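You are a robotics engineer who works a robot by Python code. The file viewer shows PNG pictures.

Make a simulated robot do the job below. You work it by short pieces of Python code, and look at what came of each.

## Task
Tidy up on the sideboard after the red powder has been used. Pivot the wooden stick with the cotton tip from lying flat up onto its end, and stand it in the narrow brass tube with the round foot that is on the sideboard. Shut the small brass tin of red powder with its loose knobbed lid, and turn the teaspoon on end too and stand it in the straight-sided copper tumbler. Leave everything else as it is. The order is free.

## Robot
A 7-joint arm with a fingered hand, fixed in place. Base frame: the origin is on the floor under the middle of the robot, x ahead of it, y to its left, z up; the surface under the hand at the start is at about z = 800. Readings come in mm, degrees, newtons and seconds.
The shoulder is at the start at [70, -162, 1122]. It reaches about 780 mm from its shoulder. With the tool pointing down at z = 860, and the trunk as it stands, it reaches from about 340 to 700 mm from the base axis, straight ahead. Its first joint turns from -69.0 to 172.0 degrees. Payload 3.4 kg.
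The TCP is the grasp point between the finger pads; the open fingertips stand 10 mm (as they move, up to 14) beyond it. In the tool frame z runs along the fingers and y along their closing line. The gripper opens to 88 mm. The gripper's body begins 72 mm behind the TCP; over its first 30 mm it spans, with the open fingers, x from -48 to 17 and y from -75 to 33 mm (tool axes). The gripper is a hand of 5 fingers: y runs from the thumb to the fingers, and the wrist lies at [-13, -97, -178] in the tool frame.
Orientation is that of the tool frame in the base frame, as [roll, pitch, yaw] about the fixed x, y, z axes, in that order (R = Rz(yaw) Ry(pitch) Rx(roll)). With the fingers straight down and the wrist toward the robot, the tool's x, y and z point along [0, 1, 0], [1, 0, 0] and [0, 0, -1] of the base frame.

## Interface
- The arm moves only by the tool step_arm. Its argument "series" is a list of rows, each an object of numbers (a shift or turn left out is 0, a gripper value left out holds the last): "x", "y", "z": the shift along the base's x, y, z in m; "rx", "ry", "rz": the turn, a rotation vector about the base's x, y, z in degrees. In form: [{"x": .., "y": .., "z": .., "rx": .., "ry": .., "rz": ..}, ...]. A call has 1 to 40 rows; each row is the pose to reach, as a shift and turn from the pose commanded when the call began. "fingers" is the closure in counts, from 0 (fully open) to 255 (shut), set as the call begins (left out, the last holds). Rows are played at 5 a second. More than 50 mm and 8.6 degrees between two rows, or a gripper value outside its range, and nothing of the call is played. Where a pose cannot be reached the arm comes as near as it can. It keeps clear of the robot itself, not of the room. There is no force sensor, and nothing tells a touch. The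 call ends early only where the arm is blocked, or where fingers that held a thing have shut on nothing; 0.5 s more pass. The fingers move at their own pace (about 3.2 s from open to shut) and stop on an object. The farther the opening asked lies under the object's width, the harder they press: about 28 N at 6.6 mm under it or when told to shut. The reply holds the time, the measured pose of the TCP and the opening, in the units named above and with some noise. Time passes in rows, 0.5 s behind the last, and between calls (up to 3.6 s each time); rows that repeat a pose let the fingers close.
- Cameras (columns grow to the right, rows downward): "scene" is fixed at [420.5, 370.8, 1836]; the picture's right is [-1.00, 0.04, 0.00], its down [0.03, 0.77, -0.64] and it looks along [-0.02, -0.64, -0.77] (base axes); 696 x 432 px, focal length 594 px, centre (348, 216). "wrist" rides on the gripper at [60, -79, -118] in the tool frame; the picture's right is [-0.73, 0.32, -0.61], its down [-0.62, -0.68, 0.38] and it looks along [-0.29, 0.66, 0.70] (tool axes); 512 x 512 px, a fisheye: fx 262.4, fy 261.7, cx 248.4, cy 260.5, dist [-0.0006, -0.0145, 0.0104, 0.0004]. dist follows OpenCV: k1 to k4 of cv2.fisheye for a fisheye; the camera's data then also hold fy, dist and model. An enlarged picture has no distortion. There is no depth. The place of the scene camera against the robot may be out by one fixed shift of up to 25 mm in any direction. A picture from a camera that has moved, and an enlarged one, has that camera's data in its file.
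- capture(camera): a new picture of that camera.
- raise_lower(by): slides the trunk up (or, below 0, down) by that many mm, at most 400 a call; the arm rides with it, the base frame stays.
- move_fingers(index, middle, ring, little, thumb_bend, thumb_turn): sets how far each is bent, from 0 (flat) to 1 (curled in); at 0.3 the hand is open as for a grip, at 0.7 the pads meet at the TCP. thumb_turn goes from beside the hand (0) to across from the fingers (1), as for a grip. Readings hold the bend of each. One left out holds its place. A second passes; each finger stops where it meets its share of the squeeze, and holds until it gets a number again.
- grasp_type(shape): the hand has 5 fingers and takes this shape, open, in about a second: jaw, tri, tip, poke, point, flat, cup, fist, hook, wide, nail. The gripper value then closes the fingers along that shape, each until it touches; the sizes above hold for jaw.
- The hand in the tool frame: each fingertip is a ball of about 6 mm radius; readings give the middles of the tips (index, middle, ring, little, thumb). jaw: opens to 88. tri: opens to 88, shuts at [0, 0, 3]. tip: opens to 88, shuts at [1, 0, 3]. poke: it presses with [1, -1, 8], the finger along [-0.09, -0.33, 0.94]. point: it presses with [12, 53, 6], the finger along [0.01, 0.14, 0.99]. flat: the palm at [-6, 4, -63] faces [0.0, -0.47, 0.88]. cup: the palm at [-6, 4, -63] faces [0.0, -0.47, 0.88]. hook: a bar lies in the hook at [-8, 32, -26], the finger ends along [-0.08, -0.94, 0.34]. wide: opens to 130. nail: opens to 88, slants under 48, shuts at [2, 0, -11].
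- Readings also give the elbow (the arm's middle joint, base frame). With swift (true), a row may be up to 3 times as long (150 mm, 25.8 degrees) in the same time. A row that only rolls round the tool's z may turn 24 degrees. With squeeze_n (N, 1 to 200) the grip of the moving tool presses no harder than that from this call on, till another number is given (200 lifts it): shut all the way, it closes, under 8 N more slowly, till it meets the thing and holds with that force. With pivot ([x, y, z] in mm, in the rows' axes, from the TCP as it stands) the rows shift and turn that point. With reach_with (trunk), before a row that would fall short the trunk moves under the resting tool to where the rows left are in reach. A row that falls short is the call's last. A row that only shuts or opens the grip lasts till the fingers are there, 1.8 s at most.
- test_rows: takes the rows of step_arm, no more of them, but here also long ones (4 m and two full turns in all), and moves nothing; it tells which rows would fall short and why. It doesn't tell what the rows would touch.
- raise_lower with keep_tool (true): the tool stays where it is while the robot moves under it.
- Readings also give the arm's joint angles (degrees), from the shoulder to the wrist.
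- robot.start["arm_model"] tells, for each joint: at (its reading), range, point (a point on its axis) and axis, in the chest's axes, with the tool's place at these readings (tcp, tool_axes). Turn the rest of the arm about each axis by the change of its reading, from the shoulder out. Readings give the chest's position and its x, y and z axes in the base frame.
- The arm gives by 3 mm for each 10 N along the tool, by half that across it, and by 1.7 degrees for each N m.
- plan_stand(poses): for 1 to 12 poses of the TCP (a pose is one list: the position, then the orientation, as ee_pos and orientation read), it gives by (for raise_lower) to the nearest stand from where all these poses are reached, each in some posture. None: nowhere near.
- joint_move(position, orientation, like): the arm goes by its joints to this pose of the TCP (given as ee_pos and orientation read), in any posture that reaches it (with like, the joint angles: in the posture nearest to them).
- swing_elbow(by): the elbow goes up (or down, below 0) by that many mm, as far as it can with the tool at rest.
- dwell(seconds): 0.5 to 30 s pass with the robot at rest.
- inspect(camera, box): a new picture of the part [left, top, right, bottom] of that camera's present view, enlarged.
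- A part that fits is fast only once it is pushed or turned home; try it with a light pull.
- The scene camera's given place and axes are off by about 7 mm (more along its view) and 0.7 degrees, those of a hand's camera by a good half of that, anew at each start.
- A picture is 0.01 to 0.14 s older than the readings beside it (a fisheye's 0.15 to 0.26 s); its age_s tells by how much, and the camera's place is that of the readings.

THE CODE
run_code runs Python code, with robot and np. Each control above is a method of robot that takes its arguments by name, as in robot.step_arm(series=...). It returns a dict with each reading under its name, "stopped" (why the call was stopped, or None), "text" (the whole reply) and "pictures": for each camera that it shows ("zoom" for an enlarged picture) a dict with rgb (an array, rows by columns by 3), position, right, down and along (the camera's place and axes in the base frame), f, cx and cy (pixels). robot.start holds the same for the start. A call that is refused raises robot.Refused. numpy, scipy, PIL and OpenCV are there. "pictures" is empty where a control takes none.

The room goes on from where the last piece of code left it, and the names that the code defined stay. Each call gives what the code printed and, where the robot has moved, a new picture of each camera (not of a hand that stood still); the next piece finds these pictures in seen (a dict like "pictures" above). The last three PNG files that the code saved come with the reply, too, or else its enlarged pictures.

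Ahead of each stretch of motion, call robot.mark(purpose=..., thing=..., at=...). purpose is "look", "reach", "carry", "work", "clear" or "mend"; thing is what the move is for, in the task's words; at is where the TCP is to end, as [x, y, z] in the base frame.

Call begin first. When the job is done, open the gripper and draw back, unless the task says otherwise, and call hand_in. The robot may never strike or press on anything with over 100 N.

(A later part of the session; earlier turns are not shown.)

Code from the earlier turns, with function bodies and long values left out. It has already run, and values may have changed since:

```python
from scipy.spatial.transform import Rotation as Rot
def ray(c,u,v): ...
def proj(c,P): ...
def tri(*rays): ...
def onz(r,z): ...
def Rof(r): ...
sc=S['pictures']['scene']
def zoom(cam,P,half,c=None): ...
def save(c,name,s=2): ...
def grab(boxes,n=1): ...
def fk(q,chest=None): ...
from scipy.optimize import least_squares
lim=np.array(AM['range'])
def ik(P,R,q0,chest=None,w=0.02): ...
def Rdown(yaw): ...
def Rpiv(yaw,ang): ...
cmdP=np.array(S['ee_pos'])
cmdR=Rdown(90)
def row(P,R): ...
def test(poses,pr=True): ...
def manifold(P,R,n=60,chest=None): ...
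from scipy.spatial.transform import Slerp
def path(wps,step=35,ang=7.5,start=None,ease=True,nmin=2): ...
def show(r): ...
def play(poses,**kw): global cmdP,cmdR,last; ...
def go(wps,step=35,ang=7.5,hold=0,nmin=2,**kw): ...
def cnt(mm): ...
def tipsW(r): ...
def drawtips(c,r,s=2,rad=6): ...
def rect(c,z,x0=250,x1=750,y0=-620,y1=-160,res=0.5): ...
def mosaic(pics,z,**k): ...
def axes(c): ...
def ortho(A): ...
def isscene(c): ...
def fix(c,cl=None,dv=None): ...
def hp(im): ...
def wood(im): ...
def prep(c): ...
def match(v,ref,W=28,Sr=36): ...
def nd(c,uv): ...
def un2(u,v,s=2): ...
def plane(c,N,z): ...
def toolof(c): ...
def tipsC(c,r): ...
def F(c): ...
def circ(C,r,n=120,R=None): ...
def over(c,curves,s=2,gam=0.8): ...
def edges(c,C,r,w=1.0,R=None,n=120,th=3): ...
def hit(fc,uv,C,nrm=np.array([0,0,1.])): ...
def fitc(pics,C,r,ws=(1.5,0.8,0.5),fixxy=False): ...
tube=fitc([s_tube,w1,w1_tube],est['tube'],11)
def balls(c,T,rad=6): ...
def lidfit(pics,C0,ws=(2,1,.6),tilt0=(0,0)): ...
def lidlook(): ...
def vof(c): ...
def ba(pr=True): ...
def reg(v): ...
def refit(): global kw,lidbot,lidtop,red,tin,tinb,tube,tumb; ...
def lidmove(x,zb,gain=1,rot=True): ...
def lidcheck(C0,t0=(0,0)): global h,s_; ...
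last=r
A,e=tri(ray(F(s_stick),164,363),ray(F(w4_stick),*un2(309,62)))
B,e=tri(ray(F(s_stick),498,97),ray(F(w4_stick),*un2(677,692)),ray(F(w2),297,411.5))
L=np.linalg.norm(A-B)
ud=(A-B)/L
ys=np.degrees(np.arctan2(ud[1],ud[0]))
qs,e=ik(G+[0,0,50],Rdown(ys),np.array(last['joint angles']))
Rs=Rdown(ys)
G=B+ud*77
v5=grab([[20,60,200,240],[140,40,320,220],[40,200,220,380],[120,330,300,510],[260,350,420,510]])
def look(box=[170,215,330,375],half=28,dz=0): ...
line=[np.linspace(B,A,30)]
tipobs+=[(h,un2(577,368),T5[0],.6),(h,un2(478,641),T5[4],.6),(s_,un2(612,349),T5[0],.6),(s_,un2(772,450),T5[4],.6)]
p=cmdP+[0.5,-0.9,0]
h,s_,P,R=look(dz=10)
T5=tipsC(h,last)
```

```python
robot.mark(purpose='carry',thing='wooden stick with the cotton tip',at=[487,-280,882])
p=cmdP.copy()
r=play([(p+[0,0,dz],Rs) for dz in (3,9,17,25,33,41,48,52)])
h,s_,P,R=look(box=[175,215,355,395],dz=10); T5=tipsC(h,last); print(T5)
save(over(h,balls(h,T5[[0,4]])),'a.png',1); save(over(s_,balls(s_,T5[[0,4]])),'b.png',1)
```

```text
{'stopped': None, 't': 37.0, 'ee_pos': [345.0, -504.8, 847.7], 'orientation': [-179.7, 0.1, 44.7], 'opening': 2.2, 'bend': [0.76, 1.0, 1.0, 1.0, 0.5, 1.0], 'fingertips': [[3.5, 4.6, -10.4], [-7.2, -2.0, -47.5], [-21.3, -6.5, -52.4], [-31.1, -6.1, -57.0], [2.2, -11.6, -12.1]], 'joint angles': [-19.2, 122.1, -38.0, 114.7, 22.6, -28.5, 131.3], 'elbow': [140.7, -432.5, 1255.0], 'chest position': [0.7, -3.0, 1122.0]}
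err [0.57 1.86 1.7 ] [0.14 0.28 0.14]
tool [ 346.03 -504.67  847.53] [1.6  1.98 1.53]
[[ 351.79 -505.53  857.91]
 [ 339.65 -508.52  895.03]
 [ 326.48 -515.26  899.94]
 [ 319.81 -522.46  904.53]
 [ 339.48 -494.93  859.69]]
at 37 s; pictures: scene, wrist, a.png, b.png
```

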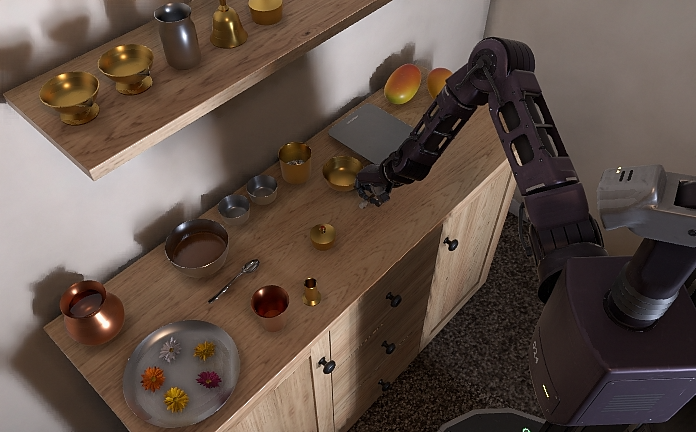

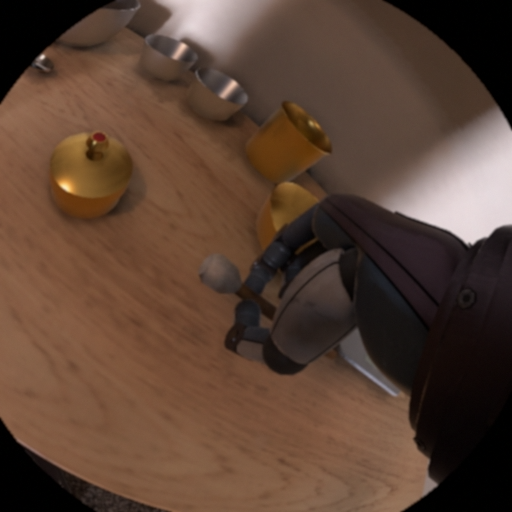

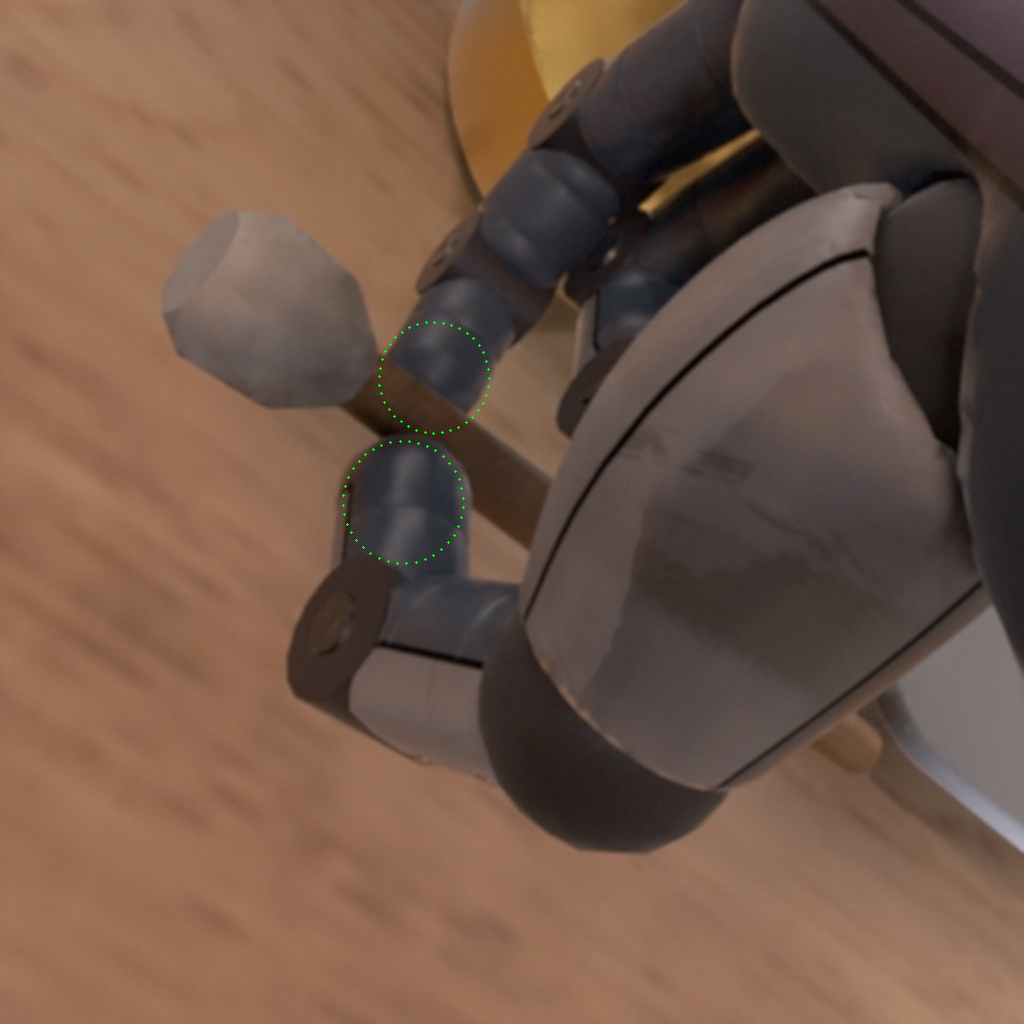

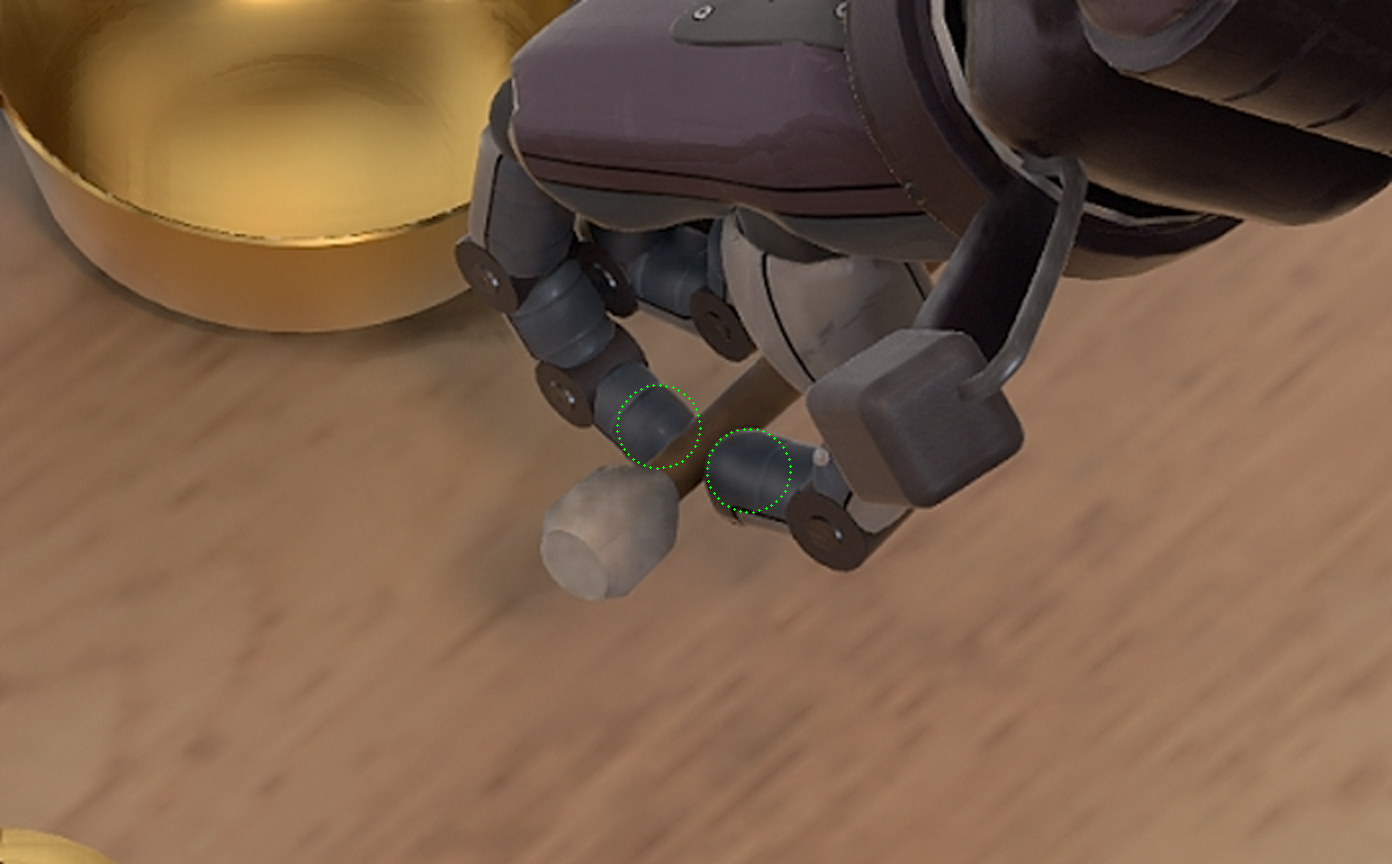

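```python
Aw,e=tri(ray(F(h),*un2(200,264)),ray(F(s_),*un2(574,563))); print(Aw,e)
def onsphere(r,C,L):
    o,d=r; b=(C-o)@d; disc=b*b-((C-o)@(C-o)-L*L); return o+d*(b+np.sqrt(disc))
Bw=onsphere(ray(F(h),*un2(869,752)),Aw,L)
At=R.T@(Aw-P); Bt=R.T@(Bw-P); print(At,Bt,(At-Bt)/L, Bt+(At-Bt)*80/L)
q0=np.array(last['joint angles']); ch=last['chest position']
def upright(yt,dt):
    R=Rpiv(yt,90); d=R@dt; ax=np.cross(d,[0,0,1]); return Rot.from_rotvec(ax/np.linalg.norm(ax)*np.arcsin(np.linalg.norm(ax))).as_matrix()@R
dt=(At-Bt)/L
Rt=upright(30,dt); Pt=np.r_[tube[:2],tube[2]+28]-Rt@Bt; print(Pt,Rot.from_matrix(Rt).as_euler('xyz',degrees=True))
q1,e=ik(Pt,Rt,np.array([-16,34,9,127,-10,-28,130.]),ch); print(q1,e)
def sim(q0,q1,pts,n=11):
    for t in np.linspace(0,1,n):
        P,R,J=fk(q0+(q1-q0)*t,ch); print(round(t,2),'tcp',P.round(),'pts',[(P+R@np.array(p)).round() for p in pts],'elb',J[3].round(),'wr',J[5].round())
sim(q0,q1,[Bt,[-48,30,-60]])
```

```text
[ 365.67 -477.95  860.5 ] [array([-0.11,  0.23, -0.2 ]), array([ 0.11, -0.23,  0.2 ])]
[ 32.77  -5.26 -12.91] [-76.01   4.34  -7.67] [ 0.99 -0.09 -0.05] [  3.59  -2.68 -11.5 ]
[ 488.08 -281.18  957.42] [-118.65  -84.26  -31.35]
[-12.5   36.44   7.91 130.21  -3.06 -38.53 132.48] 0.0026203362656486897
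0.0 tcp [ 346. -504.  849.] pts [array([ 295., -561.,  857.]), array([ 333., -559.,  910.])] elb [ 141. -433. 1256.] wr [ 269. -444. 1027.]
0.1 tcp [ 365. -457.  823.] pts [array([ 315., -515.,  819.]), array([ 349., -520.,  874.])] elb [ 128. -452. 1219.] wr [ 273. -424. 1001.]
0.2 tcp [ 385. -409.  810.] pts [array([ 338., -467.,  793.]), array([ 367., -479.,  850.])] elb [ 115. -464. 1179.] wr [ 276. -402.  981.]
0.3 tcp [ 406. -365.  808.] pts [array([ 361., -421.,  780.]), array([ 385., -439.,  837.])] elb [ 103. -470. 1137.] wr [ 281. -379.  967.]
0.4 tcp [ 427. -327.  816.] pts [array([ 385., -378.,  777.]), array([ 402., -404.,  834.])] elb [  91. -471. 1095.] wr [ 285. -358.  958.]
0.5 tcp [ 446. -297.  834.] pts [array([ 409., -342.,  784.]), array([ 418., -374.,  839.])] elb [  80. -464. 1053.] wr [ 288. -339.  954.]
0.6 tcp [ 463. -275.  857.] pts [array([ 430., -313.,  799.]), array([ 432., -352.,  851.])] elb [  70. -452. 1012.] wr [ 291. -323.  953.]
0.7 tcp [ 476. -264.  883.] pts [array([ 449., -293.,  819.]), array([ 443., -337.,  866.])] elb [  62. -434.  973.] wr [ 292. -310.  954.]
0.8 tcp [ 485. -261.  911.] pts [array([ 463., -282.,  841.]), array([ 449., -329.,  882.])] elb [  55. -411.  937.] wr [ 292. -299.  957.]
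0.9 tcp [ 490. -267.  936.] pts [array([ 473., -280.,  862.]), array([ 451., -329.,  898.])] elb [  49. -382.  905.] wr [ 289. -292.  960.]
1.0 tcp [ 488. -281.  957.] pts [array([ 477., -285.,  882.]), array([ 447., -335.,  910.])] elb [  45. -349.  876.] wr [ 285. -286.  962.]
at 37 s; pictures: none, as the robot has not moved
```

```python
Rm=Slerp([0,1],Rot.from_matrix([cmdR,Rt]))(0.45).as_matrix()
for Pm in ([425,-385,935],):
    qm,e=ik(np.array(Pm,float),Rm,(q0+q1)/2,ch); print(qm,e)
    sim(q0,qm,[Bt,[-48,30,-60]],7); sim(qm,q1,[Bt,[-48,30,-60]],7)
print(manifold(Pm,Rm,40,ch).round())
```

```text
[ 10.12 112.26 -42.62 129.07  11.61 -33.09 157.05] 0.013661680849013548
0.0 tcp [ 346. -504.  849.] pts [array([ 295., -561.,  857.]), array([ 333., -559.,  910.])] elb [ 141. -433. 1256.] wr [ 269. -444. 1027.]
0.17 tcp [ 359. -486.  859.] pts [array([ 306., -541.,  858.]), array([ 339., -545.,  913.])] elb [ 128. -437. 1254.] wr [ 268. -435. 1033.]
0.33 tcp [ 373. -467.  869.] pts [array([ 319., -521.,  860.]), array([ 346., -528.,  918.])] elb [ 115. -441. 1251.] wr [ 268. -425. 1038.]
0.5 tcp [ 386. -448.  882.] pts [array([ 332., -499.,  865.]), array([ 355., -511.,  924.])] elb [ 103. -445. 1245.] wr [ 268. -414. 1043.]
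0.67 tcp [ 400. -427.  898.] pts [array([ 347., -476.,  872.]), array([ 364., -493.,  931.])] elb [  92. -449. 1239.] wr [ 268. -403. 1050.]
0.83 tcp [ 413. -406.  915.] pts [array([ 362., -452.,  881.]), array([ 373., -474.,  940.])] elb [  82. -452. 1232.] wr [ 268. -392. 1056.]
1.0 tcp [ 425. -385.  935.] pts [array([ 377., -427.,  893.]), array([ 383., -454.,  951.])] elb [  74. -455. 1224.] wr [ 268. -380. 1063.]
0.0 tcp [ 425. -385.  935.] pts [array([ 377., -427.,  893.]), array([ 383., -454.,  951.])] elb [  74. -455. 1224.] wr [ 268. -380. 1063.]
0.17 tcp [ 454. -319.  924.] pts [array([ 416., -361.,  873.]), array([ 420., -394.,  928.])] elb [  91. -469. 1161.] wr [ 288. -349. 1036.]
0.33 tcp [ 474. -268.  928.] pts [array([ 445., -306.,  868.]), array([ 446., -345.,  920.])] elb [  98. -470. 1095.] wr [ 300. -322. 1016.]
0.5 tcp [ 488. -238.  941.] pts [array([ 466., -268.,  874.]), array([ 461., -313.,  921.])] elb [  96. -458. 1031.] wr [ 305. -301. 1002.]
0.67 tcp [ 496. -231.  956.] pts [array([ 480., -253.,  884.]), array([ 468., -302.,  924.])] elb [  86. -432.  971.] wr [ 305. -288.  990.]
0.83 tcp [ 497. -247.  963.] pts [array([ 485., -259.,  889.]), array([ 464., -311.,  923.])] elb [  68. -396.  918.] wr [ 299. -284.  978.]
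1.0 tcp [ 488. -281.  957.] pts [array([ 477., -285.,  882.]), array([ 447., -335.,  910.])] elb [  45. -349.  876.] wr [ 285. -286.  962.]
[[  -9.   42.   35.  129.   41.  -81.   68.   60. -381.  902.]
 [  -9.   42.   35.  129.   41.  -81.   68.   60. -381.  902.]
 [ -12.   45.   35.  129. -138.   78. -109.   52. -391.  914.]
 [ -19.   51.   34.  129.   43.  -72.   78.   36. -414.  945.]
 [ 160.  127. -145.  129.   43.  -71.   80.   34. -418.  950.]
 [ -66.   74.   57.  129.   39.  -49.  108.   20. -466. 1084.]
 [ -66.   74.   57.  129. -142.   49.  -72.   20. -466. 1084.]
 [ -66.   74.   57.  129. -142.   49.  -72.   20. -466. 1084.]
 [ 103.  104. -114.  129. -143.   47.  -68.   23. -468. 1100.]
 [  98.  104. -110.  129. -144.   46.  -66.   24. -468. 1107.]
 [  89.  103. -103.  129. -145.   44.  -63.   27. -469. 1118.]
 [  87.  103. -101.  129.   35.  -44.  118.   27. -469. 1120.]
 [  71.  103.  -88.  129. -148.   42.  -57.   32. -470. 1138.]
 [  58.  103.  -77.  129.   30.  -40.  127.   37. -469. 1152.]
 [  26.  107.  -53.  129. -159.   36.  -37.   55. -464. 1193.]
 [  23.  108.  -51.  129. -161.   35.  -35.   59. -463. 1199.]
 [  18.  109.  -47.  129.   17.  -34.  149.   64. -460. 1208.]
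 [  17.  110.  -47.  129.   16.  -34.  150.   65. -460. 1210.]
 [  17.  110.  -46.  129. -164.   34.  -30.   65. -460. 1211.]
 [  17.  110.  -46.  129. -164.   34.  -30.   65. -460. 1211.]
 [ 113.    2.  122.  129.  -41.  -81.  -80.  361. -198. 1228.]
 [   3.  116.  -39.  129.    5.  -32.  166.   87. -448. 1241.]
 [ 117.    5.  125.  129.  -42.  -77.  -85.  350. -213. 1248.]
 [ 120.    7.  127.  129.  -42.  -74.  -88.  342. -224. 1261.]
 [ 124.   10.  130.  129.  -43.  -71.  -92.  331. -238. 1275.]
 [ -14.  128.  -34.  129.  164.   34.   18.  137. -416. 1288.]
 [ -14.  128.  -34.  129.  164.   34.   18.  137. -416. 1288.]
 [ -14.  128.  -34.  129.  164.   34.   18.  137. -416. 1288.]
 [ -14.  128.  -34.  129.  164.   34.   18.  137. -416. 1288.]
 [ -20.  133.  -34.  129.  156.   37.   30.  161. -398. 1302.]
 [ 137.   22.  138.  129.  138.   57.   72.  277. -296. 1312.]
 [ -33.  147.  -38.  129.  -37.  -47. -124.  226. -345. 1320.]
 [ -33.  147.  -38.  129.  -37.  -47. -124.  226. -345. 1320.]
 [ -33.  147.  -38.  129.  -37.  -47. -124.  226. -345. 1320.]
 [ 147.   33.  142.  129.  143.   47.   56.  228. -343. 1320.]]
at 37 s; pictures: none, as the robot has not moved
```

```python
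Rm=Slerp([0,1],Rot.from_matrix([cmdR,Rt]))(0.45).as_matrix(); Pm=np.array([392,-462,925.])
seg1=path([(Pm,Rm)],step=30,ang=7.5); q=q0.copy()
for P_,R_ in seg1: q,e=ik(P_,R_,q,ch)
qm=q; print(len(seg1),qm,e); test(seg1)
Pe=Pt+[-8,-22,8]
q1,e=ik(Pe,Rt,np.array([-14,44,3,129,-10,-40,145.]),ch); print(q1,e)
sim(qm,q1,[Bt,[-48,30,-60]],9)
q=q1.copy()
for P_ in (Pt,Pt-[0,0,30],Pt-[0,0,78]): q,e=ik(P_,Rt,q,ch); print(q,e)
```

```text
7 [ 31.2  113.91 -67.52 118.08   6.69 -16.09 153.75] 0.0018566894183015738
every row is in reach
[-17.81  46.65   9.39 130.18  -7.42 -36.88 146.63] 0.0017453221921227675
0.0 tcp [ 392. -462.  925.] pts [array([ 344., -504.,  883.]), array([ 350., -531.,  941.])] elb [  28. -455. 1215.] wr [ 235. -457. 1053.]
0.12 tcp [ 433. -398.  914.] pts [array([ 394., -443.,  868.]), array([ 400., -472.,  925.])] elb [  60. -466. 1183.] wr [ 271. -421. 1034.]
0.25 tcp [ 462. -337.  911.] pts [array([ 430., -382.,  858.]), array([ 436., -415.,  914.])] elb [  83. -471. 1145.] wr [ 295. -384. 1017.]
0.38 tcp [ 481. -286.  916.] pts [array([ 455., -327.,  857.]), array([ 459., -365.,  910.])] elb [  98. -471. 1104.] wr [ 309. -351. 1003.]
0.5 tcp [ 492. -251.  928.] pts [array([ 472., -286.,  863.]), array([ 472., -329.,  911.])] elb [ 103. -464. 1060.] wr [ 316. -324.  994.]
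0.62 tcp [ 499. -234.  943.] pts [array([ 483., -262.,  873.]), array([ 477., -309.,  917.])] elb [  99. -453. 1018.] wr [ 315. -307.  987.]
0.75 tcp [ 501. -239.  956.] pts [array([ 487., -258.,  884.]), array([ 474., -309.,  922.])] elb [  85. -437.  978.] wr [ 309. -299.  982.]
0.88 tcp [ 495. -263.  965.] pts [array([ 484., -274.,  890.]), array([ 463., -325.,  923.])] elb [  63. -416.  944.] wr [ 296. -300.  977.]
1.0 tcp [ 480. -303.  965.] pts [array([ 469., -307.,  890.]), array([ 439., -357.,  918.])] elb [  34. -390.  915.] wr [ 277. -308.  970.]
[-13.42  43.26   3.98 130.21 -10.41 -39.47 144.92] 0.0016320109249558425
[-14.82  39.05   3.23 126.07 -14.66 -33.87 144.87] 0.001909184013577669
[-15.9   31.98   3.01 118.33 -20.81 -24.4  144.58] 0.003375957226899823
at 37 s; pictures: scene, wrist
```

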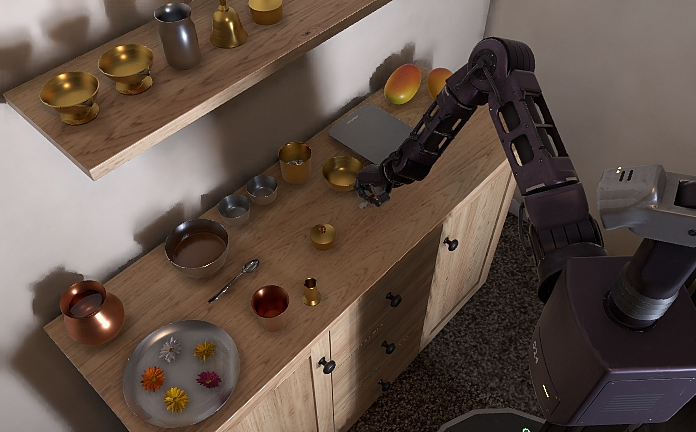

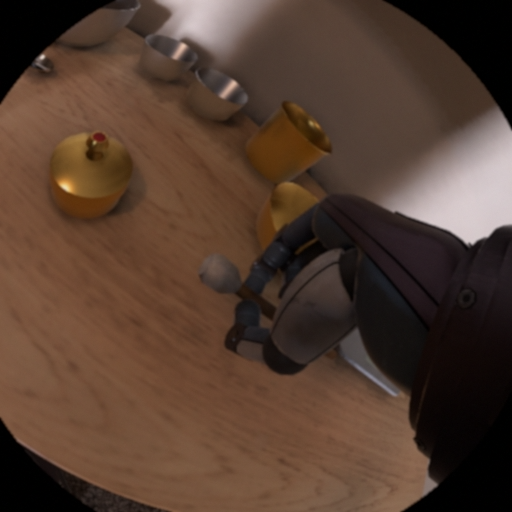

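```python
Pe=Pt+[-3,-6,4]
q1,e=ik(Pe,Rt,np.array([-14,38,6,129,-6,-38,136.]),ch); print(q1,e)
def cost(qm):
    res=[0.05*(qm-(q0*.4+q1*.6))]
    res.append([2*(qm[1]-64)])
    d=(Pe-cmdP)[:2]; d/=np.linalg.norm(d); nn=np.array([-d[1],d[0]])
    for a,b in ((q0,qm),(qm,q1)):
        for t in np.linspace(.1,1,10):
            P,R,J=fk(a+(b-a)*t,ch); E=P+R@Bt
            s=((P-cmdP)[:2]@d)/np.linalg.norm((Pe-cmdP)[:2])
            res.append([0.1*((P-cmdP)[:2]@nn),0.5*min(0,E[2]-min(885,855+70*s)),0.1*max(0,E[2]-890),60*max(0,s-1)])
    return np.concatenate(res)
qm=least_squares(cost,(q0+q1)/2,bounds=(lim[:,0]+8,lim[:,1]-8)).x; print(qm)
sim(q0,qm,[Bt,[-48,30,-60]],9); sim(qm,q1,[Bt,[-48,30,-60]],6)
Pm,Rm,_=fk(qm,ch); print(Rm@dt, Rm[:,2])
print(ik(Pm+[3,3,0],Rm,qm,ch),ik(Pm+[0,-3,0],Rm,qm,ch))
```

```text
[-13.92  39.75   8.2  130.62  -4.19 -38.47 136.78] 0.0006188126984640102
[   4.49   65.24  -10.71  126.09   40.98  -73.   -108.85]
0.0 tcp [ 346. -504.  849.] pts [array([ 295., -561.,  857.]), array([ 333., -559.,  910.])] elb [ 141. -433. 1256.] wr [ 269. -444. 1027.]
0.12 tcp [ 349. -489.  834.] pts [array([ 321., -557.,  856.]), array([ 362., -534.,  901.])] elb [ 126. -449. 1228.] wr [ 275. -428. 1012.]
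0.25 tcp [ 356. -475.  824.] pts [array([ 355., -542.,  860.]), array([ 389., -501.,  895.])] elb [ 113. -461. 1196.] wr [ 283. -409. 1002.]
0.38 tcp [ 367. -461.  822.] pts [array([ 392., -517.,  866.]), array([ 413., -461.,  890.])] elb [ 104. -468. 1162.] wr [ 291. -390.  996.]
0.5 tcp [ 382. -445.  825.] pts [array([ 428., -481.,  874.]), array([ 431., -418.,  885.])] elb [  98. -471. 1128.] wr [ 301. -371.  995.]
0.62 tcp [ 401. -427.  833.] pts [array([ 460., -436.,  881.]), array([ 441., -374.,  881.])] elb [  95. -470. 1092.] wr [ 310. -352.  997.]
0.75 tcp [ 423. -405.  845.] pts [array([ 483., -383.,  887.]), array([ 444., -332.,  879.])] elb [  97. -464. 1057.] wr [ 318. -334. 1004.]
0.88 tcp [ 445. -377.  860.] pts [array([ 494., -327.,  892.]), array([ 438., -297.,  879.])] elb [ 101. -455. 1023.] wr [ 326. -318. 1013.]
1.0 tcp [ 465. -343.  877.] pts [array([ 491., -274.,  896.]), array([ 429., -269.,  881.])] elb [ 109. -441.  991.] wr [ 331. -304. 1025.]
0.0 tcp [ 465. -343.  877.] pts [array([ 491., -274.,  896.]), array([ 429., -269.,  881.])] elb [ 109. -441.  991.] wr [ 331. -304. 1025.]
0.2 tcp [ 466. -338.  872.] pts [array([ 514., -317.,  928.]), array([ 472., -270.,  918.])] elb [ 102. -429.  966.] wr [ 325. -299. 1012.]
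0.4 tcp [ 470. -316.  870.] pts [array([ 500., -359.,  926.]), array([ 486., -300.,  949.])] elb [  91. -415.  943.] wr [ 317. -295. 1001.]
0.6 tcp [ 481. -290.  884.] pts [array([ 478., -366.,  896.]), array([ 475., -336.,  953.])] elb [  77. -399.  922.] wr [ 307. -292.  989.]
0.8 tcp [ 489. -278.  919.] pts [array([ 470., -335.,  873.]), array([ 456., -352.,  934.])] elb [  60. -382.  904.] wr [ 296. -292.  977.]
1.0 tcp [ 485. -287.  961.] pts [array([ 474., -291.,  886.]), array([ 444., -341.,  914.])] elb [  42. -363.  888.] wr [ 282. -292.  966.]
[-0.47 -0.87 -0.17] [ 0.88 -0.36 -0.31]
(array([   6.03,   64.28,  -11.75,  125.81,   40.61,  -73.91, -109.08]), np.float64(0.0006399784522625939)) (array([   3.92,   65.7 ,  -10.22,  125.76,   41.38,  -72.35, -109.09]), np.float64(0.00033315917848038637))
at 37 s; pictures: none, as the robot has not moved
```

```python
SL=Slerp([0,1],Rot.from_matrix([cmdR,Rt]))
def cost(qm):
    res=[0.1*(qm-(q0*.35+q1*.65)),[2*(qm[1]-66)]]
    d=(Pe-cmdP)[:2].copy(); d/=np.linalg.norm(d); nn=np.array([-d[1],d[0]])
    for a,b in ((q0,qm),(qm,q1)):
        for t in np.linspace(.1,1,10):
            P,R,J=fk(a+(b-a)*t,ch); E=P+R@Bt
            s=((P-cmdP)[:2]@d)/np.linalg.norm((Pe-cmdP)[:2])
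            res.append([0.1*((P-cmdP)[:2]@nn),0.4*min(0,E[2]-min(885,850+45*s)),0.1*max(0,E[2]-895),60*max(0,s-1)])
            res.append(0.15*np.degrees((Rot.from_matrix(R)*SL(np.clip(s,0,1)).inv()).as_rotvec()))
    return np.concatenate(res)
lo=lim[:,0]+8; hi=lim[:,1]-8; lo[6]=115; hi[6]=160
qm=least_squares(cost,(q0+q1)/2,bounds=(lo,hi)).x; print(qm)
sim(q0,qm,[Bt,[-48,30,-60]],9); sim(qm,q1,[Bt,[-48,30,-60]],6)
Pm,Rm,_=fk(qm,ch); print(Rm@dt, Rm[:,2])
print(ik(Pm+[3,3,0],Rm,qm,ch),ik(Pm+[0,-3,0],Rm,qm,ch))
```

```text
[  5.61  69.02   9.23 125.49  48.84 -73.   115.  ]
0.0 tcp [ 346. -504.  849.] pts [array([ 295., -561.,  857.]), array([ 333., -559.,  910.])] elb [ 141. -433. 1256.] wr [ 269. -444. 1027.]
0.12 tcp [ 379. -475.  849.] pts [array([ 325., -530.,  847.]), array([ 357., -533.,  903.])] elb [ 127. -447. 1231.] wr [ 285. -424. 1022.]
0.25 tcp [ 409. -447.  858.] pts [array([ 353., -498.,  846.]), array([ 379., -508.,  905.])] elb [ 116. -458. 1203.] wr [ 300. -404. 1024.]
0.38 tcp [ 435. -421.  873.] pts [array([ 378., -468.,  852.]), array([ 398., -484.,  912.])] elb [ 107. -466. 1173.] wr [ 313. -386. 1032.]
0.5 tcp [ 456. -398.  894.] pts [array([ 399., -440.,  865.]), array([ 414., -462.,  924.])] elb [ 101. -470. 1142.] wr [ 324. -371. 1045.]
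0.62 tcp [ 473. -378.  919.] pts [array([ 417., -414.,  882.]), array([ 426., -442.,  939.])] elb [  99. -471. 1111.] wr [ 331. -359. 1063.]
0.75 tcp [ 484. -361.  946.] pts [array([ 429., -391.,  902.]), array([ 433., -425.,  957.])] elb [  99. -468. 1080.] wr [ 334. -350. 1082.]
0.88 tcp [ 489. -346.  974.] pts [array([ 436., -371.,  924.]), array([ 437., -410.,  976.])] elb [ 103. -462. 1049.] wr [ 332. -346. 1103.]
1.0 tcp [ 490. -335. 1001.] pts [array([ 439., -354.,  947.]), array([ 437., -398.,  994.])] elb [ 109. -452. 1020.] wr [ 327. -346. 1121.]
0.0 tcp [ 490. -335. 1001.] pts [array([ 439., -354.,  947.]), array([ 437., -398.,  994.])] elb [ 109. -452. 1020.] wr [ 327. -346. 1121.]
0.2 tcp [ 502. -328.  989.] pts [array([ 459., -342.,  927.]), array([ 449., -388.,  972.])] elb [ 103. -440.  988.] wr [ 324. -338. 1086.]
0.4 tcp [ 507. -319.  979.] pts [array([ 472., -330.,  912.]), array([ 456., -378.,  953.])] elb [  93. -425.  959.] wr [ 318. -328. 1052.]
0.6 tcp [ 506. -310.  972.] pts [array([ 479., -318.,  901.]), array([ 457., -366.,  937.])] elb [  79. -407.  932.] wr [ 309. -317. 1021.]
0.8 tcp [ 498. -300.  966.] pts [array([ 479., -305.,  892.]), array([ 453., -354.,  924.])] elb [  62. -386.  908.] wr [ 297. -305.  992.]
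1.0 tcp [ 485. -287.  961.] pts [array([ 474., -291.,  886.]), array([ 444., -341.,  914.])] elb [  42. -363.  888.] wr [ 282. -292.  966.]
[0.56 0.2  0.81] [ 0.61  0.51 -0.61]
(array([  7.77,  68.88,   6.99, 125.32,  48.37, -73.35, 115.48]), np.float64(0.001162146531818674)) (array([  4.91,  69.03,  10.08, 125.06,  49.18, -72.66, 114.38]), np.float64(0.00045397160140928956))
at 37 s; pictures: none, as the robot has not moved
```

```python
qm=np.array([4,68,6,126,40,-64,123.])
sim(q0,qm,[Bt,[-48,30,-60]],9); sim(qm,q1,[Bt,[-48,30,-60]],6)
Pm,Rm,_=fk(qm,ch); print(Rm@dt, Rm[:,2])
```

```text
0.0 tcp [ 346. -504.  849.] pts [array([ 295., -561.,  857.]), array([ 333., -559.,  910.])] elb [ 141. -433. 1256.] wr [ 269. -444. 1027.]
0.12 tcp [ 377. -472.  846.] pts [array([ 324., -527.,  843.]), array([ 356., -531.,  899.])] elb [ 127. -448. 1230.] wr [ 283. -424. 1019.]
0.25 tcp [ 407. -440.  852.] pts [array([ 353., -492.,  839.]), array([ 378., -503.,  897.])] elb [ 116. -459. 1201.] wr [ 296. -404. 1018.]
0.38 tcp [ 435. -412.  866.] pts [array([ 380., -459.,  842.]), array([ 399., -477.,  902.])] elb [ 107. -467. 1170.] wr [ 309. -386. 1023.]
0.5 tcp [ 459. -386.  887.] pts [array([ 405., -429.,  853.]), array([ 417., -453.,  912.])] elb [ 101. -471. 1138.] wr [ 319. -370. 1033.]
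0.62 tcp [ 479. -365.  913.] pts [array([ 426., -402.,  870.]), array([ 432., -432.,  927.])] elb [  98. -471. 1106.] wr [ 327. -357. 1047.]
0.75 tcp [ 493. -348.  942.] pts [array([ 444., -378.,  892.]), array([ 444., -414.,  945.])] elb [  98. -467. 1074.] wr [ 331. -347. 1064.]
0.88 tcp [ 503. -335.  972.] pts [array([ 456., -357.,  916.]), array([ 451., -399.,  965.])] elb [ 101. -460. 1042.] wr [ 332. -341. 1081.]
1.0 tcp [ 507. -326. 1003.] pts [array([ 464., -341.,  941.]), array([ 455., -387.,  985.])] elb [ 107. -450. 1012.] wr [ 329. -338. 1098.]
0.0 tcp [ 507. -326. 1003.] pts [array([ 464., -341.,  941.]), array([ 455., -387.,  985.])] elb [ 107. -450. 1012.] wr [ 329. -338. 1098.]
0.2 tcp [ 512. -317.  992.] pts [array([ 475., -329.,  926.]), array([ 461., -377.,  966.])] elb [ 100. -438.  982.] wr [ 324. -330. 1068.]
0.4 tcp [ 511. -309.  983.] pts [array([ 482., -318.,  913.]), array([ 463., -367.,  950.])] elb [  90. -423.  955.] wr [ 317. -322. 1040.]
0.6 tcp [ 507. -302.  975.] pts [array([ 483., -308.,  902.]), array([ 460., -358.,  936.])] elb [  77. -405.  929.] wr [ 308. -313. 1013.]
0.8 tcp [ 498. -294.  968.] pts [array([ 481., -299.,  893.]), array([ 454., -349.,  924.])] elb [  60. -385.  907.] wr [ 296. -303.  988.]
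1.0 tcp [ 485. -287.  961.] pts [array([ 474., -291.,  886.]), array([ 444., -341.,  914.])] elb [  42. -363.  888.] wr [ 282. -292.  966.]
[0.44 0.14 0.89] [ 0.7   0.52 -0.49]
at 37 s; pictures: none, as the robot has not moved
```

```python
def jm(P,R,like):
    global cmdP,cmdR,last
    r=robot.joint_move(position=[float(a) for a in P],orientation=[float(a) for a in Rot.from_matrix(R).as_euler('xyz',degrees=True)],like=[float(a) for a in like])
    cmdP,cmdR=np.array(P,float),ortho(R); last=r; show(r); print('err',np.array(r['ee_pos'])-cmdP,np.degrees(Rot.from_matrix(Rof(r)@cmdR.T).as_rotvec()))
    return r
qm=np.array([5.5,68,9,125.5,46,-70,118.]); Pm,Rm,_=fk(qm,ch)
r=jm(Pm,Rm,qm)
ok=r['stopped'] is None and np.abs(np.array(r['joint angles'])-qm).max()<10 and r['opening']>1
if ok: r=jm(Pe,Rt,q1)
v6=grab([[20,60,200,240],[140,40,320,220],[40,200,220,380],[120,330,300,510],[260,350,420,510]]); v6['read']=last
h,s_,P,R=look(box=[175,215,375,415],dz=-45,half=40); T5=tipsC(h,last)
cs=[np.linspace(P+R@Bt,P+R@At,20),circ(tube[:3],tube[3],40)]
save(over(h,balls(h,T5[[0,4]])+cs),'a.png',1); save(over(s_,balls(s_,T5[[0,4]])+cs),'b.png',1)
```

```text
{'stopped': None, 't': 40.0, 'ee_pos': [498.1, -333.2, 1008.0], 'orientation': [-156.7, -53.9, 10.0], 'opening': 2.3, 'bend': [0.76, 1.0, 1.0, 1.0, 0.5, 1.0], 'fingertips': [[3.5, 3.7, -10.8], [-7.2, -2.0, -47.5], [-21.1, -5.1, -54.3], [-30.9, -4.5, -58.1], [1.6, -12.0, -11.0]], 'joint angles': [3.9, 74.0, 6.2, 125.6, 46.4, -65.2, 123.5], 'elbow': [103.7, -459.5, 1045.9], 'chest position': [0.8, -2.9, 1122.3]}
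err [-0.02  0.39  0.06] [ 0.26 -0.08 -0.09]
{'stopped': None, 't': 41.9, 'ee_pos': [484.8, -287.4, 960.3], 'orientation': [-116.9, -84.3, -33.2], 'opening': 2.5, 'bend': [0.76, 1.0, 1.0, 1.0, 0.5, 1.0], 'fingertips': [[3.6, 3.8, -11.6], [-7.2, -2.0, -47.5], [-21.3, -3.9, -53.4], [-30.9, -4.5, -58.1], [1.6, -12.0, -11.0]], 'joint angles': [-14.8, 56.3, -2.5, 130.6, -21.4, -43.2, 165.8], 'elbow': [49.7, -420.1, 948.0], 'chest position': [-0.5, -2.9, 1122.8]}
err [-0.28 -0.22 -1.12] [ 0.13 -0.13 -0.11]
tool [ 484.69 -285.89  961.87] [-0.39  1.29  0.45]
at 42 s; pictures: scene, wrist, a.png, b.png
```

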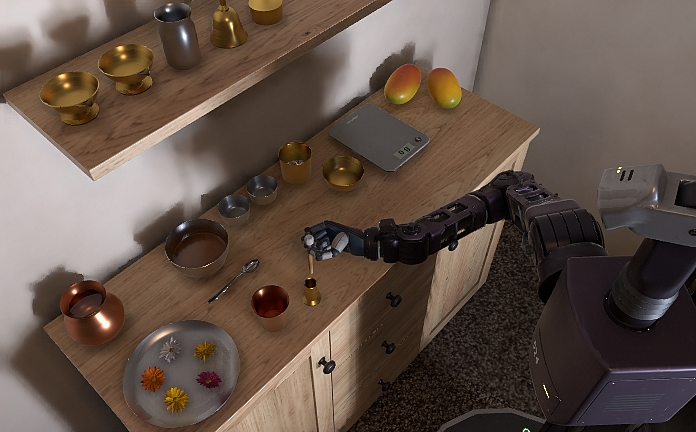

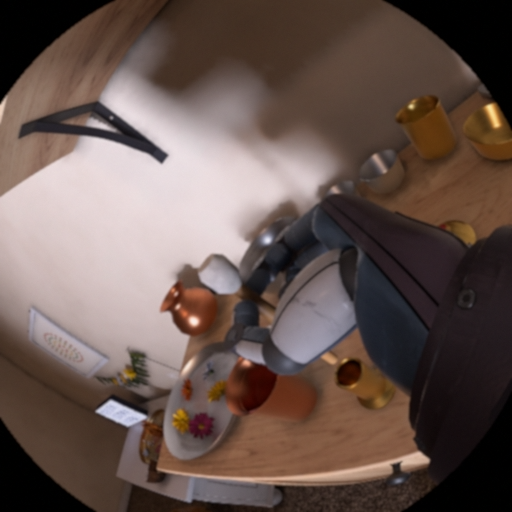

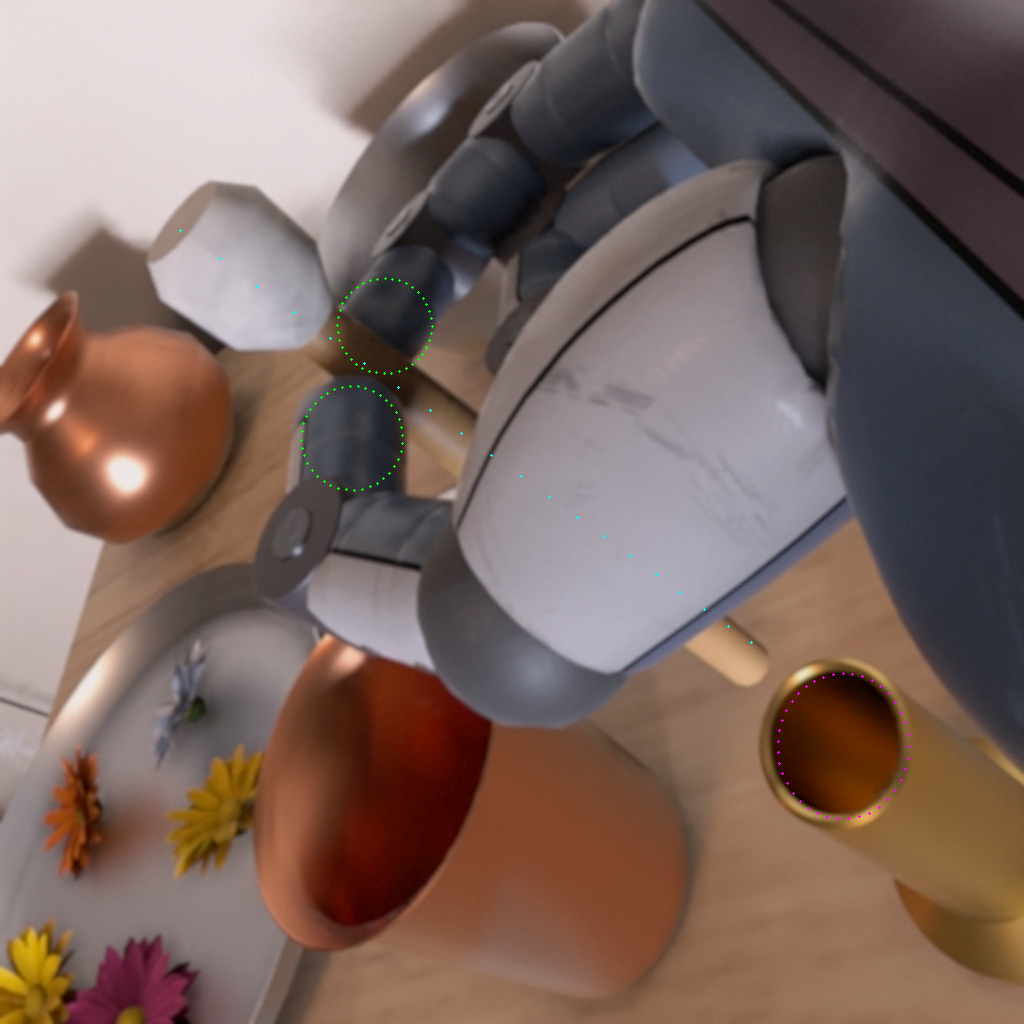

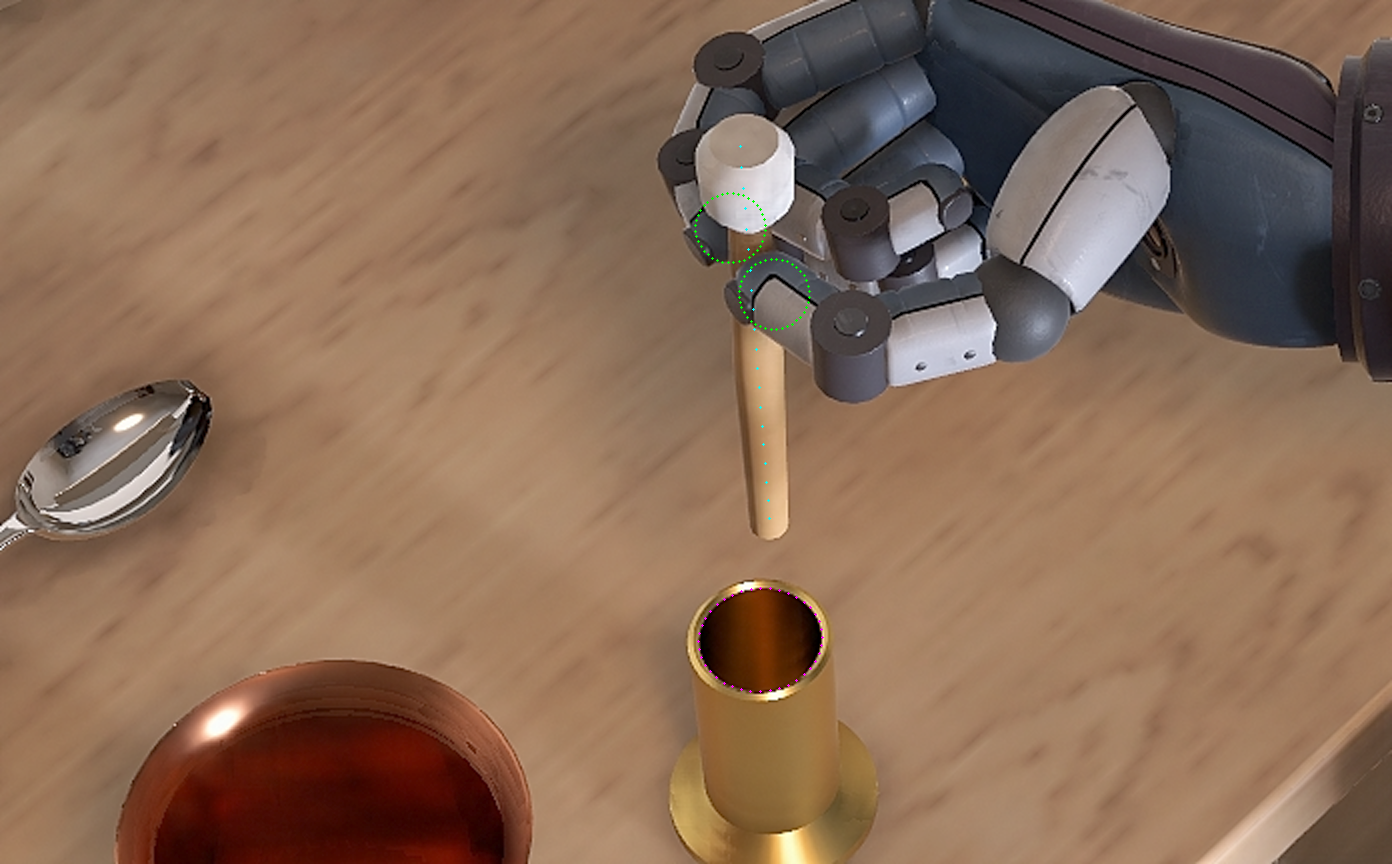

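```python
Bw,e=tri(ray(fix(h),*un2(755,665)),ray(F(s_),*un2(769,525))); print(Bw,e)
Aw,e=tri(ray(fix(h),*un2(181,222)),ray(F(s_),*un2(744,141))); print(Aw,e,(Aw-Bw)/L,tube)
bk=Rt[:,2].copy(); bk[2]=0; bk/=np.linalg.norm(bk)
d=np.r_[tube[:2]-Bw[:2],0]-2.5*bk; print(d)
Pin=cmdP+d+[0,0,807-Bw[2]]; print(Pin)
seg=path([(cmdP+d+[0,0,-20],Rt),(Pin+[0,0,22],Rt)],step=13)
r=test(seg+[(Pin,Rt),(Pin-60*bk+[0,0,20],Rt)])
if 'every row' in r['text']:
    r=play(seg)
    h,s_,P,R=look(box=[175,215,375,415],dz=-35,half=32)
    save(over(h,[]),'a.png',.8); save(over(s_,[]),'b.png',1)
```

```text
[ 473.37 -287.59  885.03] [array([ 0.58, -0.72,  0.52]), array([-0.58,  0.72, -0.52])]
[ 472.9  -290.22  996.11] [array([-0.01,  0.05, -0.04]), array([ 0.01, -0.05,  0.04])] [-0.   -0.02  1.02] [ 477.11 -284.81  853.78   11.4 ]
[1.58 1.53 0.  ]
[ 486.66 -285.65  883.39]
every row is in reach
{'stopped': None, 't': 43.4, 'ee_pos': [486.5, -286.1, 905.0], 'orientation': [-116.9, -84.3, -33.2], 'opening': 2.8, 'bend': [0.76, 1.0, 1.0, 1.0, 0.5, 1.0], 'fingertips': [[3.6, 3.8, -11.6], [-7.2, -2.0, -47.5], [-21.3, -3.9, -53.4], [-30.9, -4.5, -58.1], [1.6, -12.0, -11.0]], 'joint angles': [-16.0, 38.0, 2.1, 122.5, -20.5, -29.8, 149.4], 'elbow': [31.1, -354.7, 883.0], 'chest position': [0.0, -1.8, 1124.2]}
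err [-0.16 -0.45 -0.39] [ 0.13 -0.13 -0.11]
tool [ 486.04 -284.69  905.76] [-0.62  0.96  0.37]
at 43 s; pictures: scene, wrist, a.png, b.png
```

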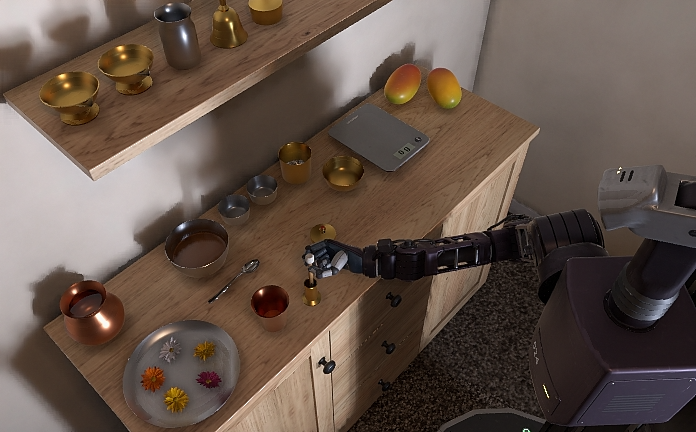

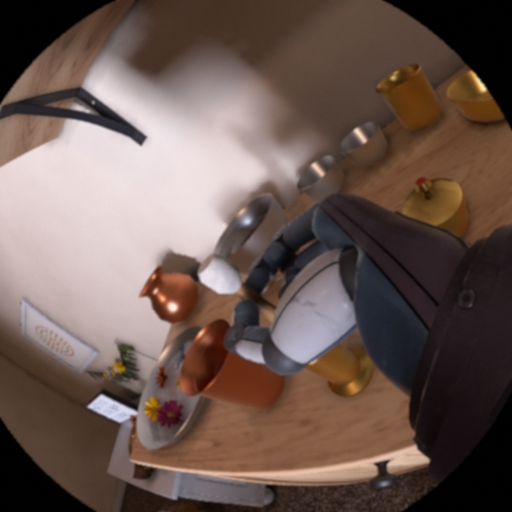

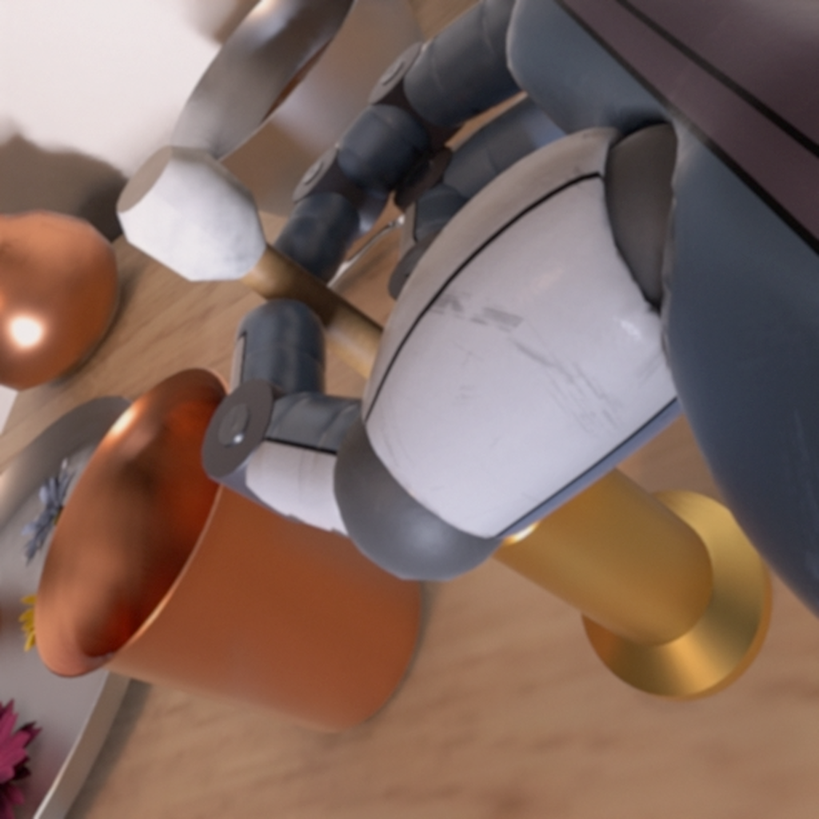

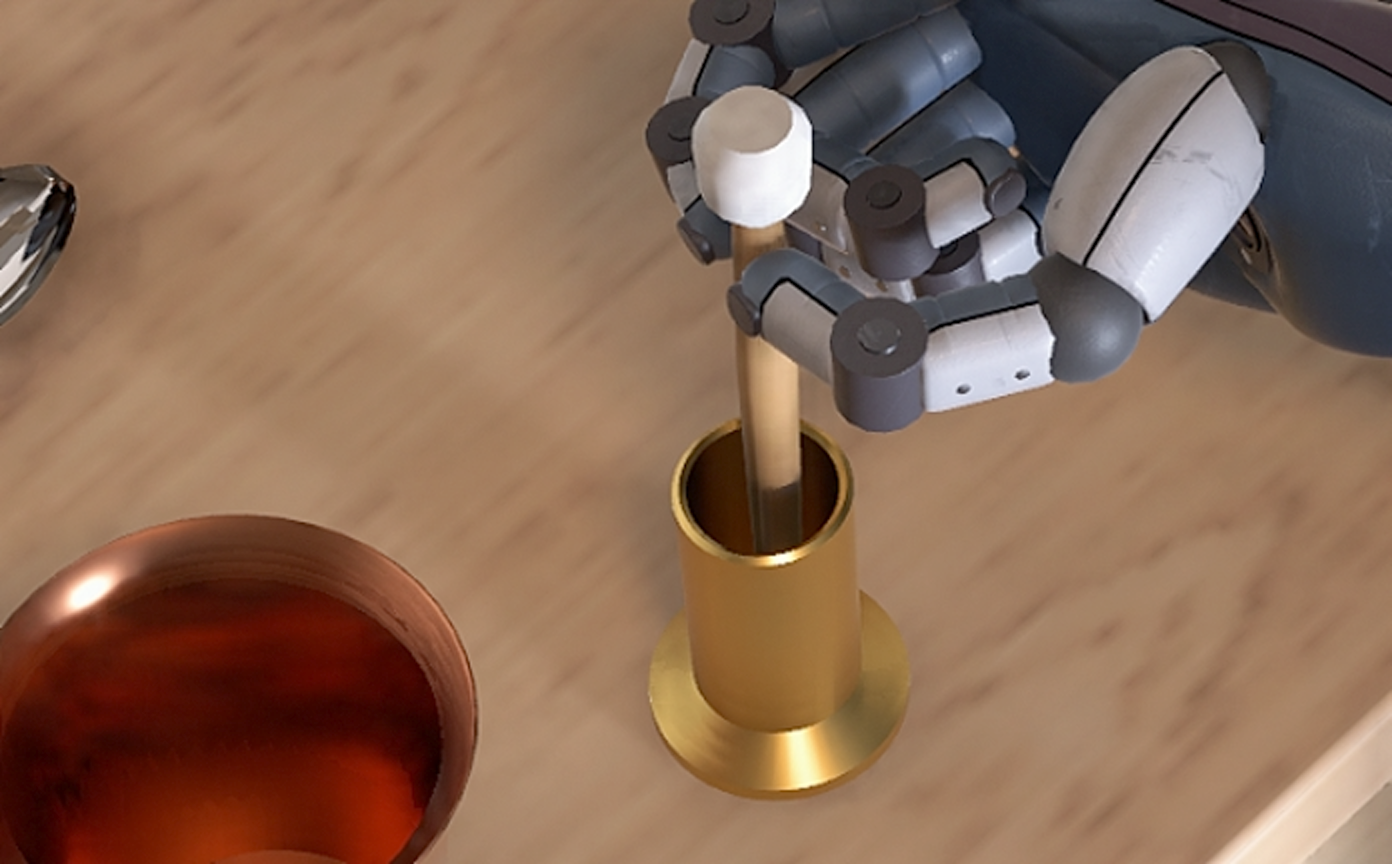

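```python
p=cmdP.copy()
r=play([(p-[0,0,dz],Rt) for dz in (3,9,15,19,21.5)])
robot.mark(purpose='clear',thing='wooden stick with the cotton tip',at=[450,-310,940])
r=play([(cmdP,Rt)],fingers=cnt(44))
h,s_,P,R=look(box=[175,215,375,415],dz=-25,half=32); T5=tipsC(h,last)
save(over(h,[]),'a.png',.8); save(over(s_,[circ(tube[:3],tube[3],40)]),'b.png',1)
```

```text
{'stopped': None, 't': 44.8, 'ee_pos': [486.6, -285.7, 882.6], 'orientation': [-116.9, -84.3, -33.2], 'opening': 2.8, 'bend': [0.76, 1.0, 1.0, 1.0, 0.5, 1.0], 'fingertips': [[3.6, 3.8, -11.6], [-7.2, -2.0, -47.5], [-21.3, -3.9, -53.4], [-30.9, -4.5, -58.1], [1.6, -12.0, -11.0]], 'joint angles': [-16.0, 33.1, 3.2, 118.8, -20.7, -24.9, 145.4], 'elbow': [25.3, -329.9, 867.3], 'chest position': [-0.2, -1.6, 1123.9]}
err [-0.06 -0.05 -1.29] [ 0.13 -0.13 -0.11]
{'stopped': None, 't': 46.3, 'ee_pos': [486.7, -285.9, 882.4], 'orientation': [-116.9, -84.3, -33.2], 'opening': 43.7, 'bend': [0.57, 0.93, 0.96, 0.97, 0.38, 1.0], 'fingertips': [[0.5, 28.4, -9.9], [-7.1, -3.4, -40.3], [-21.0, -5.9, -48.2], [-30.9, -7.4, -53.2], [0.5, -28.1, -12.1]], 'joint angles': [-16.1, 33.1, 3.2, 118.8, -20.7, -25.0, 145.3], 'elbow': [25.3, -329.9, 867.3], 'chest position': [0.0, -1.7, 1123.8]}
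err [ 0.04 -0.25 -1.49] [ 0.13 -0.13 -0.11]
tool [ 487.44 -285.    883.07] [ 0.78  0.65 -0.81]
at 46 s; pictures: scene, wrist, a.png, b.png
```

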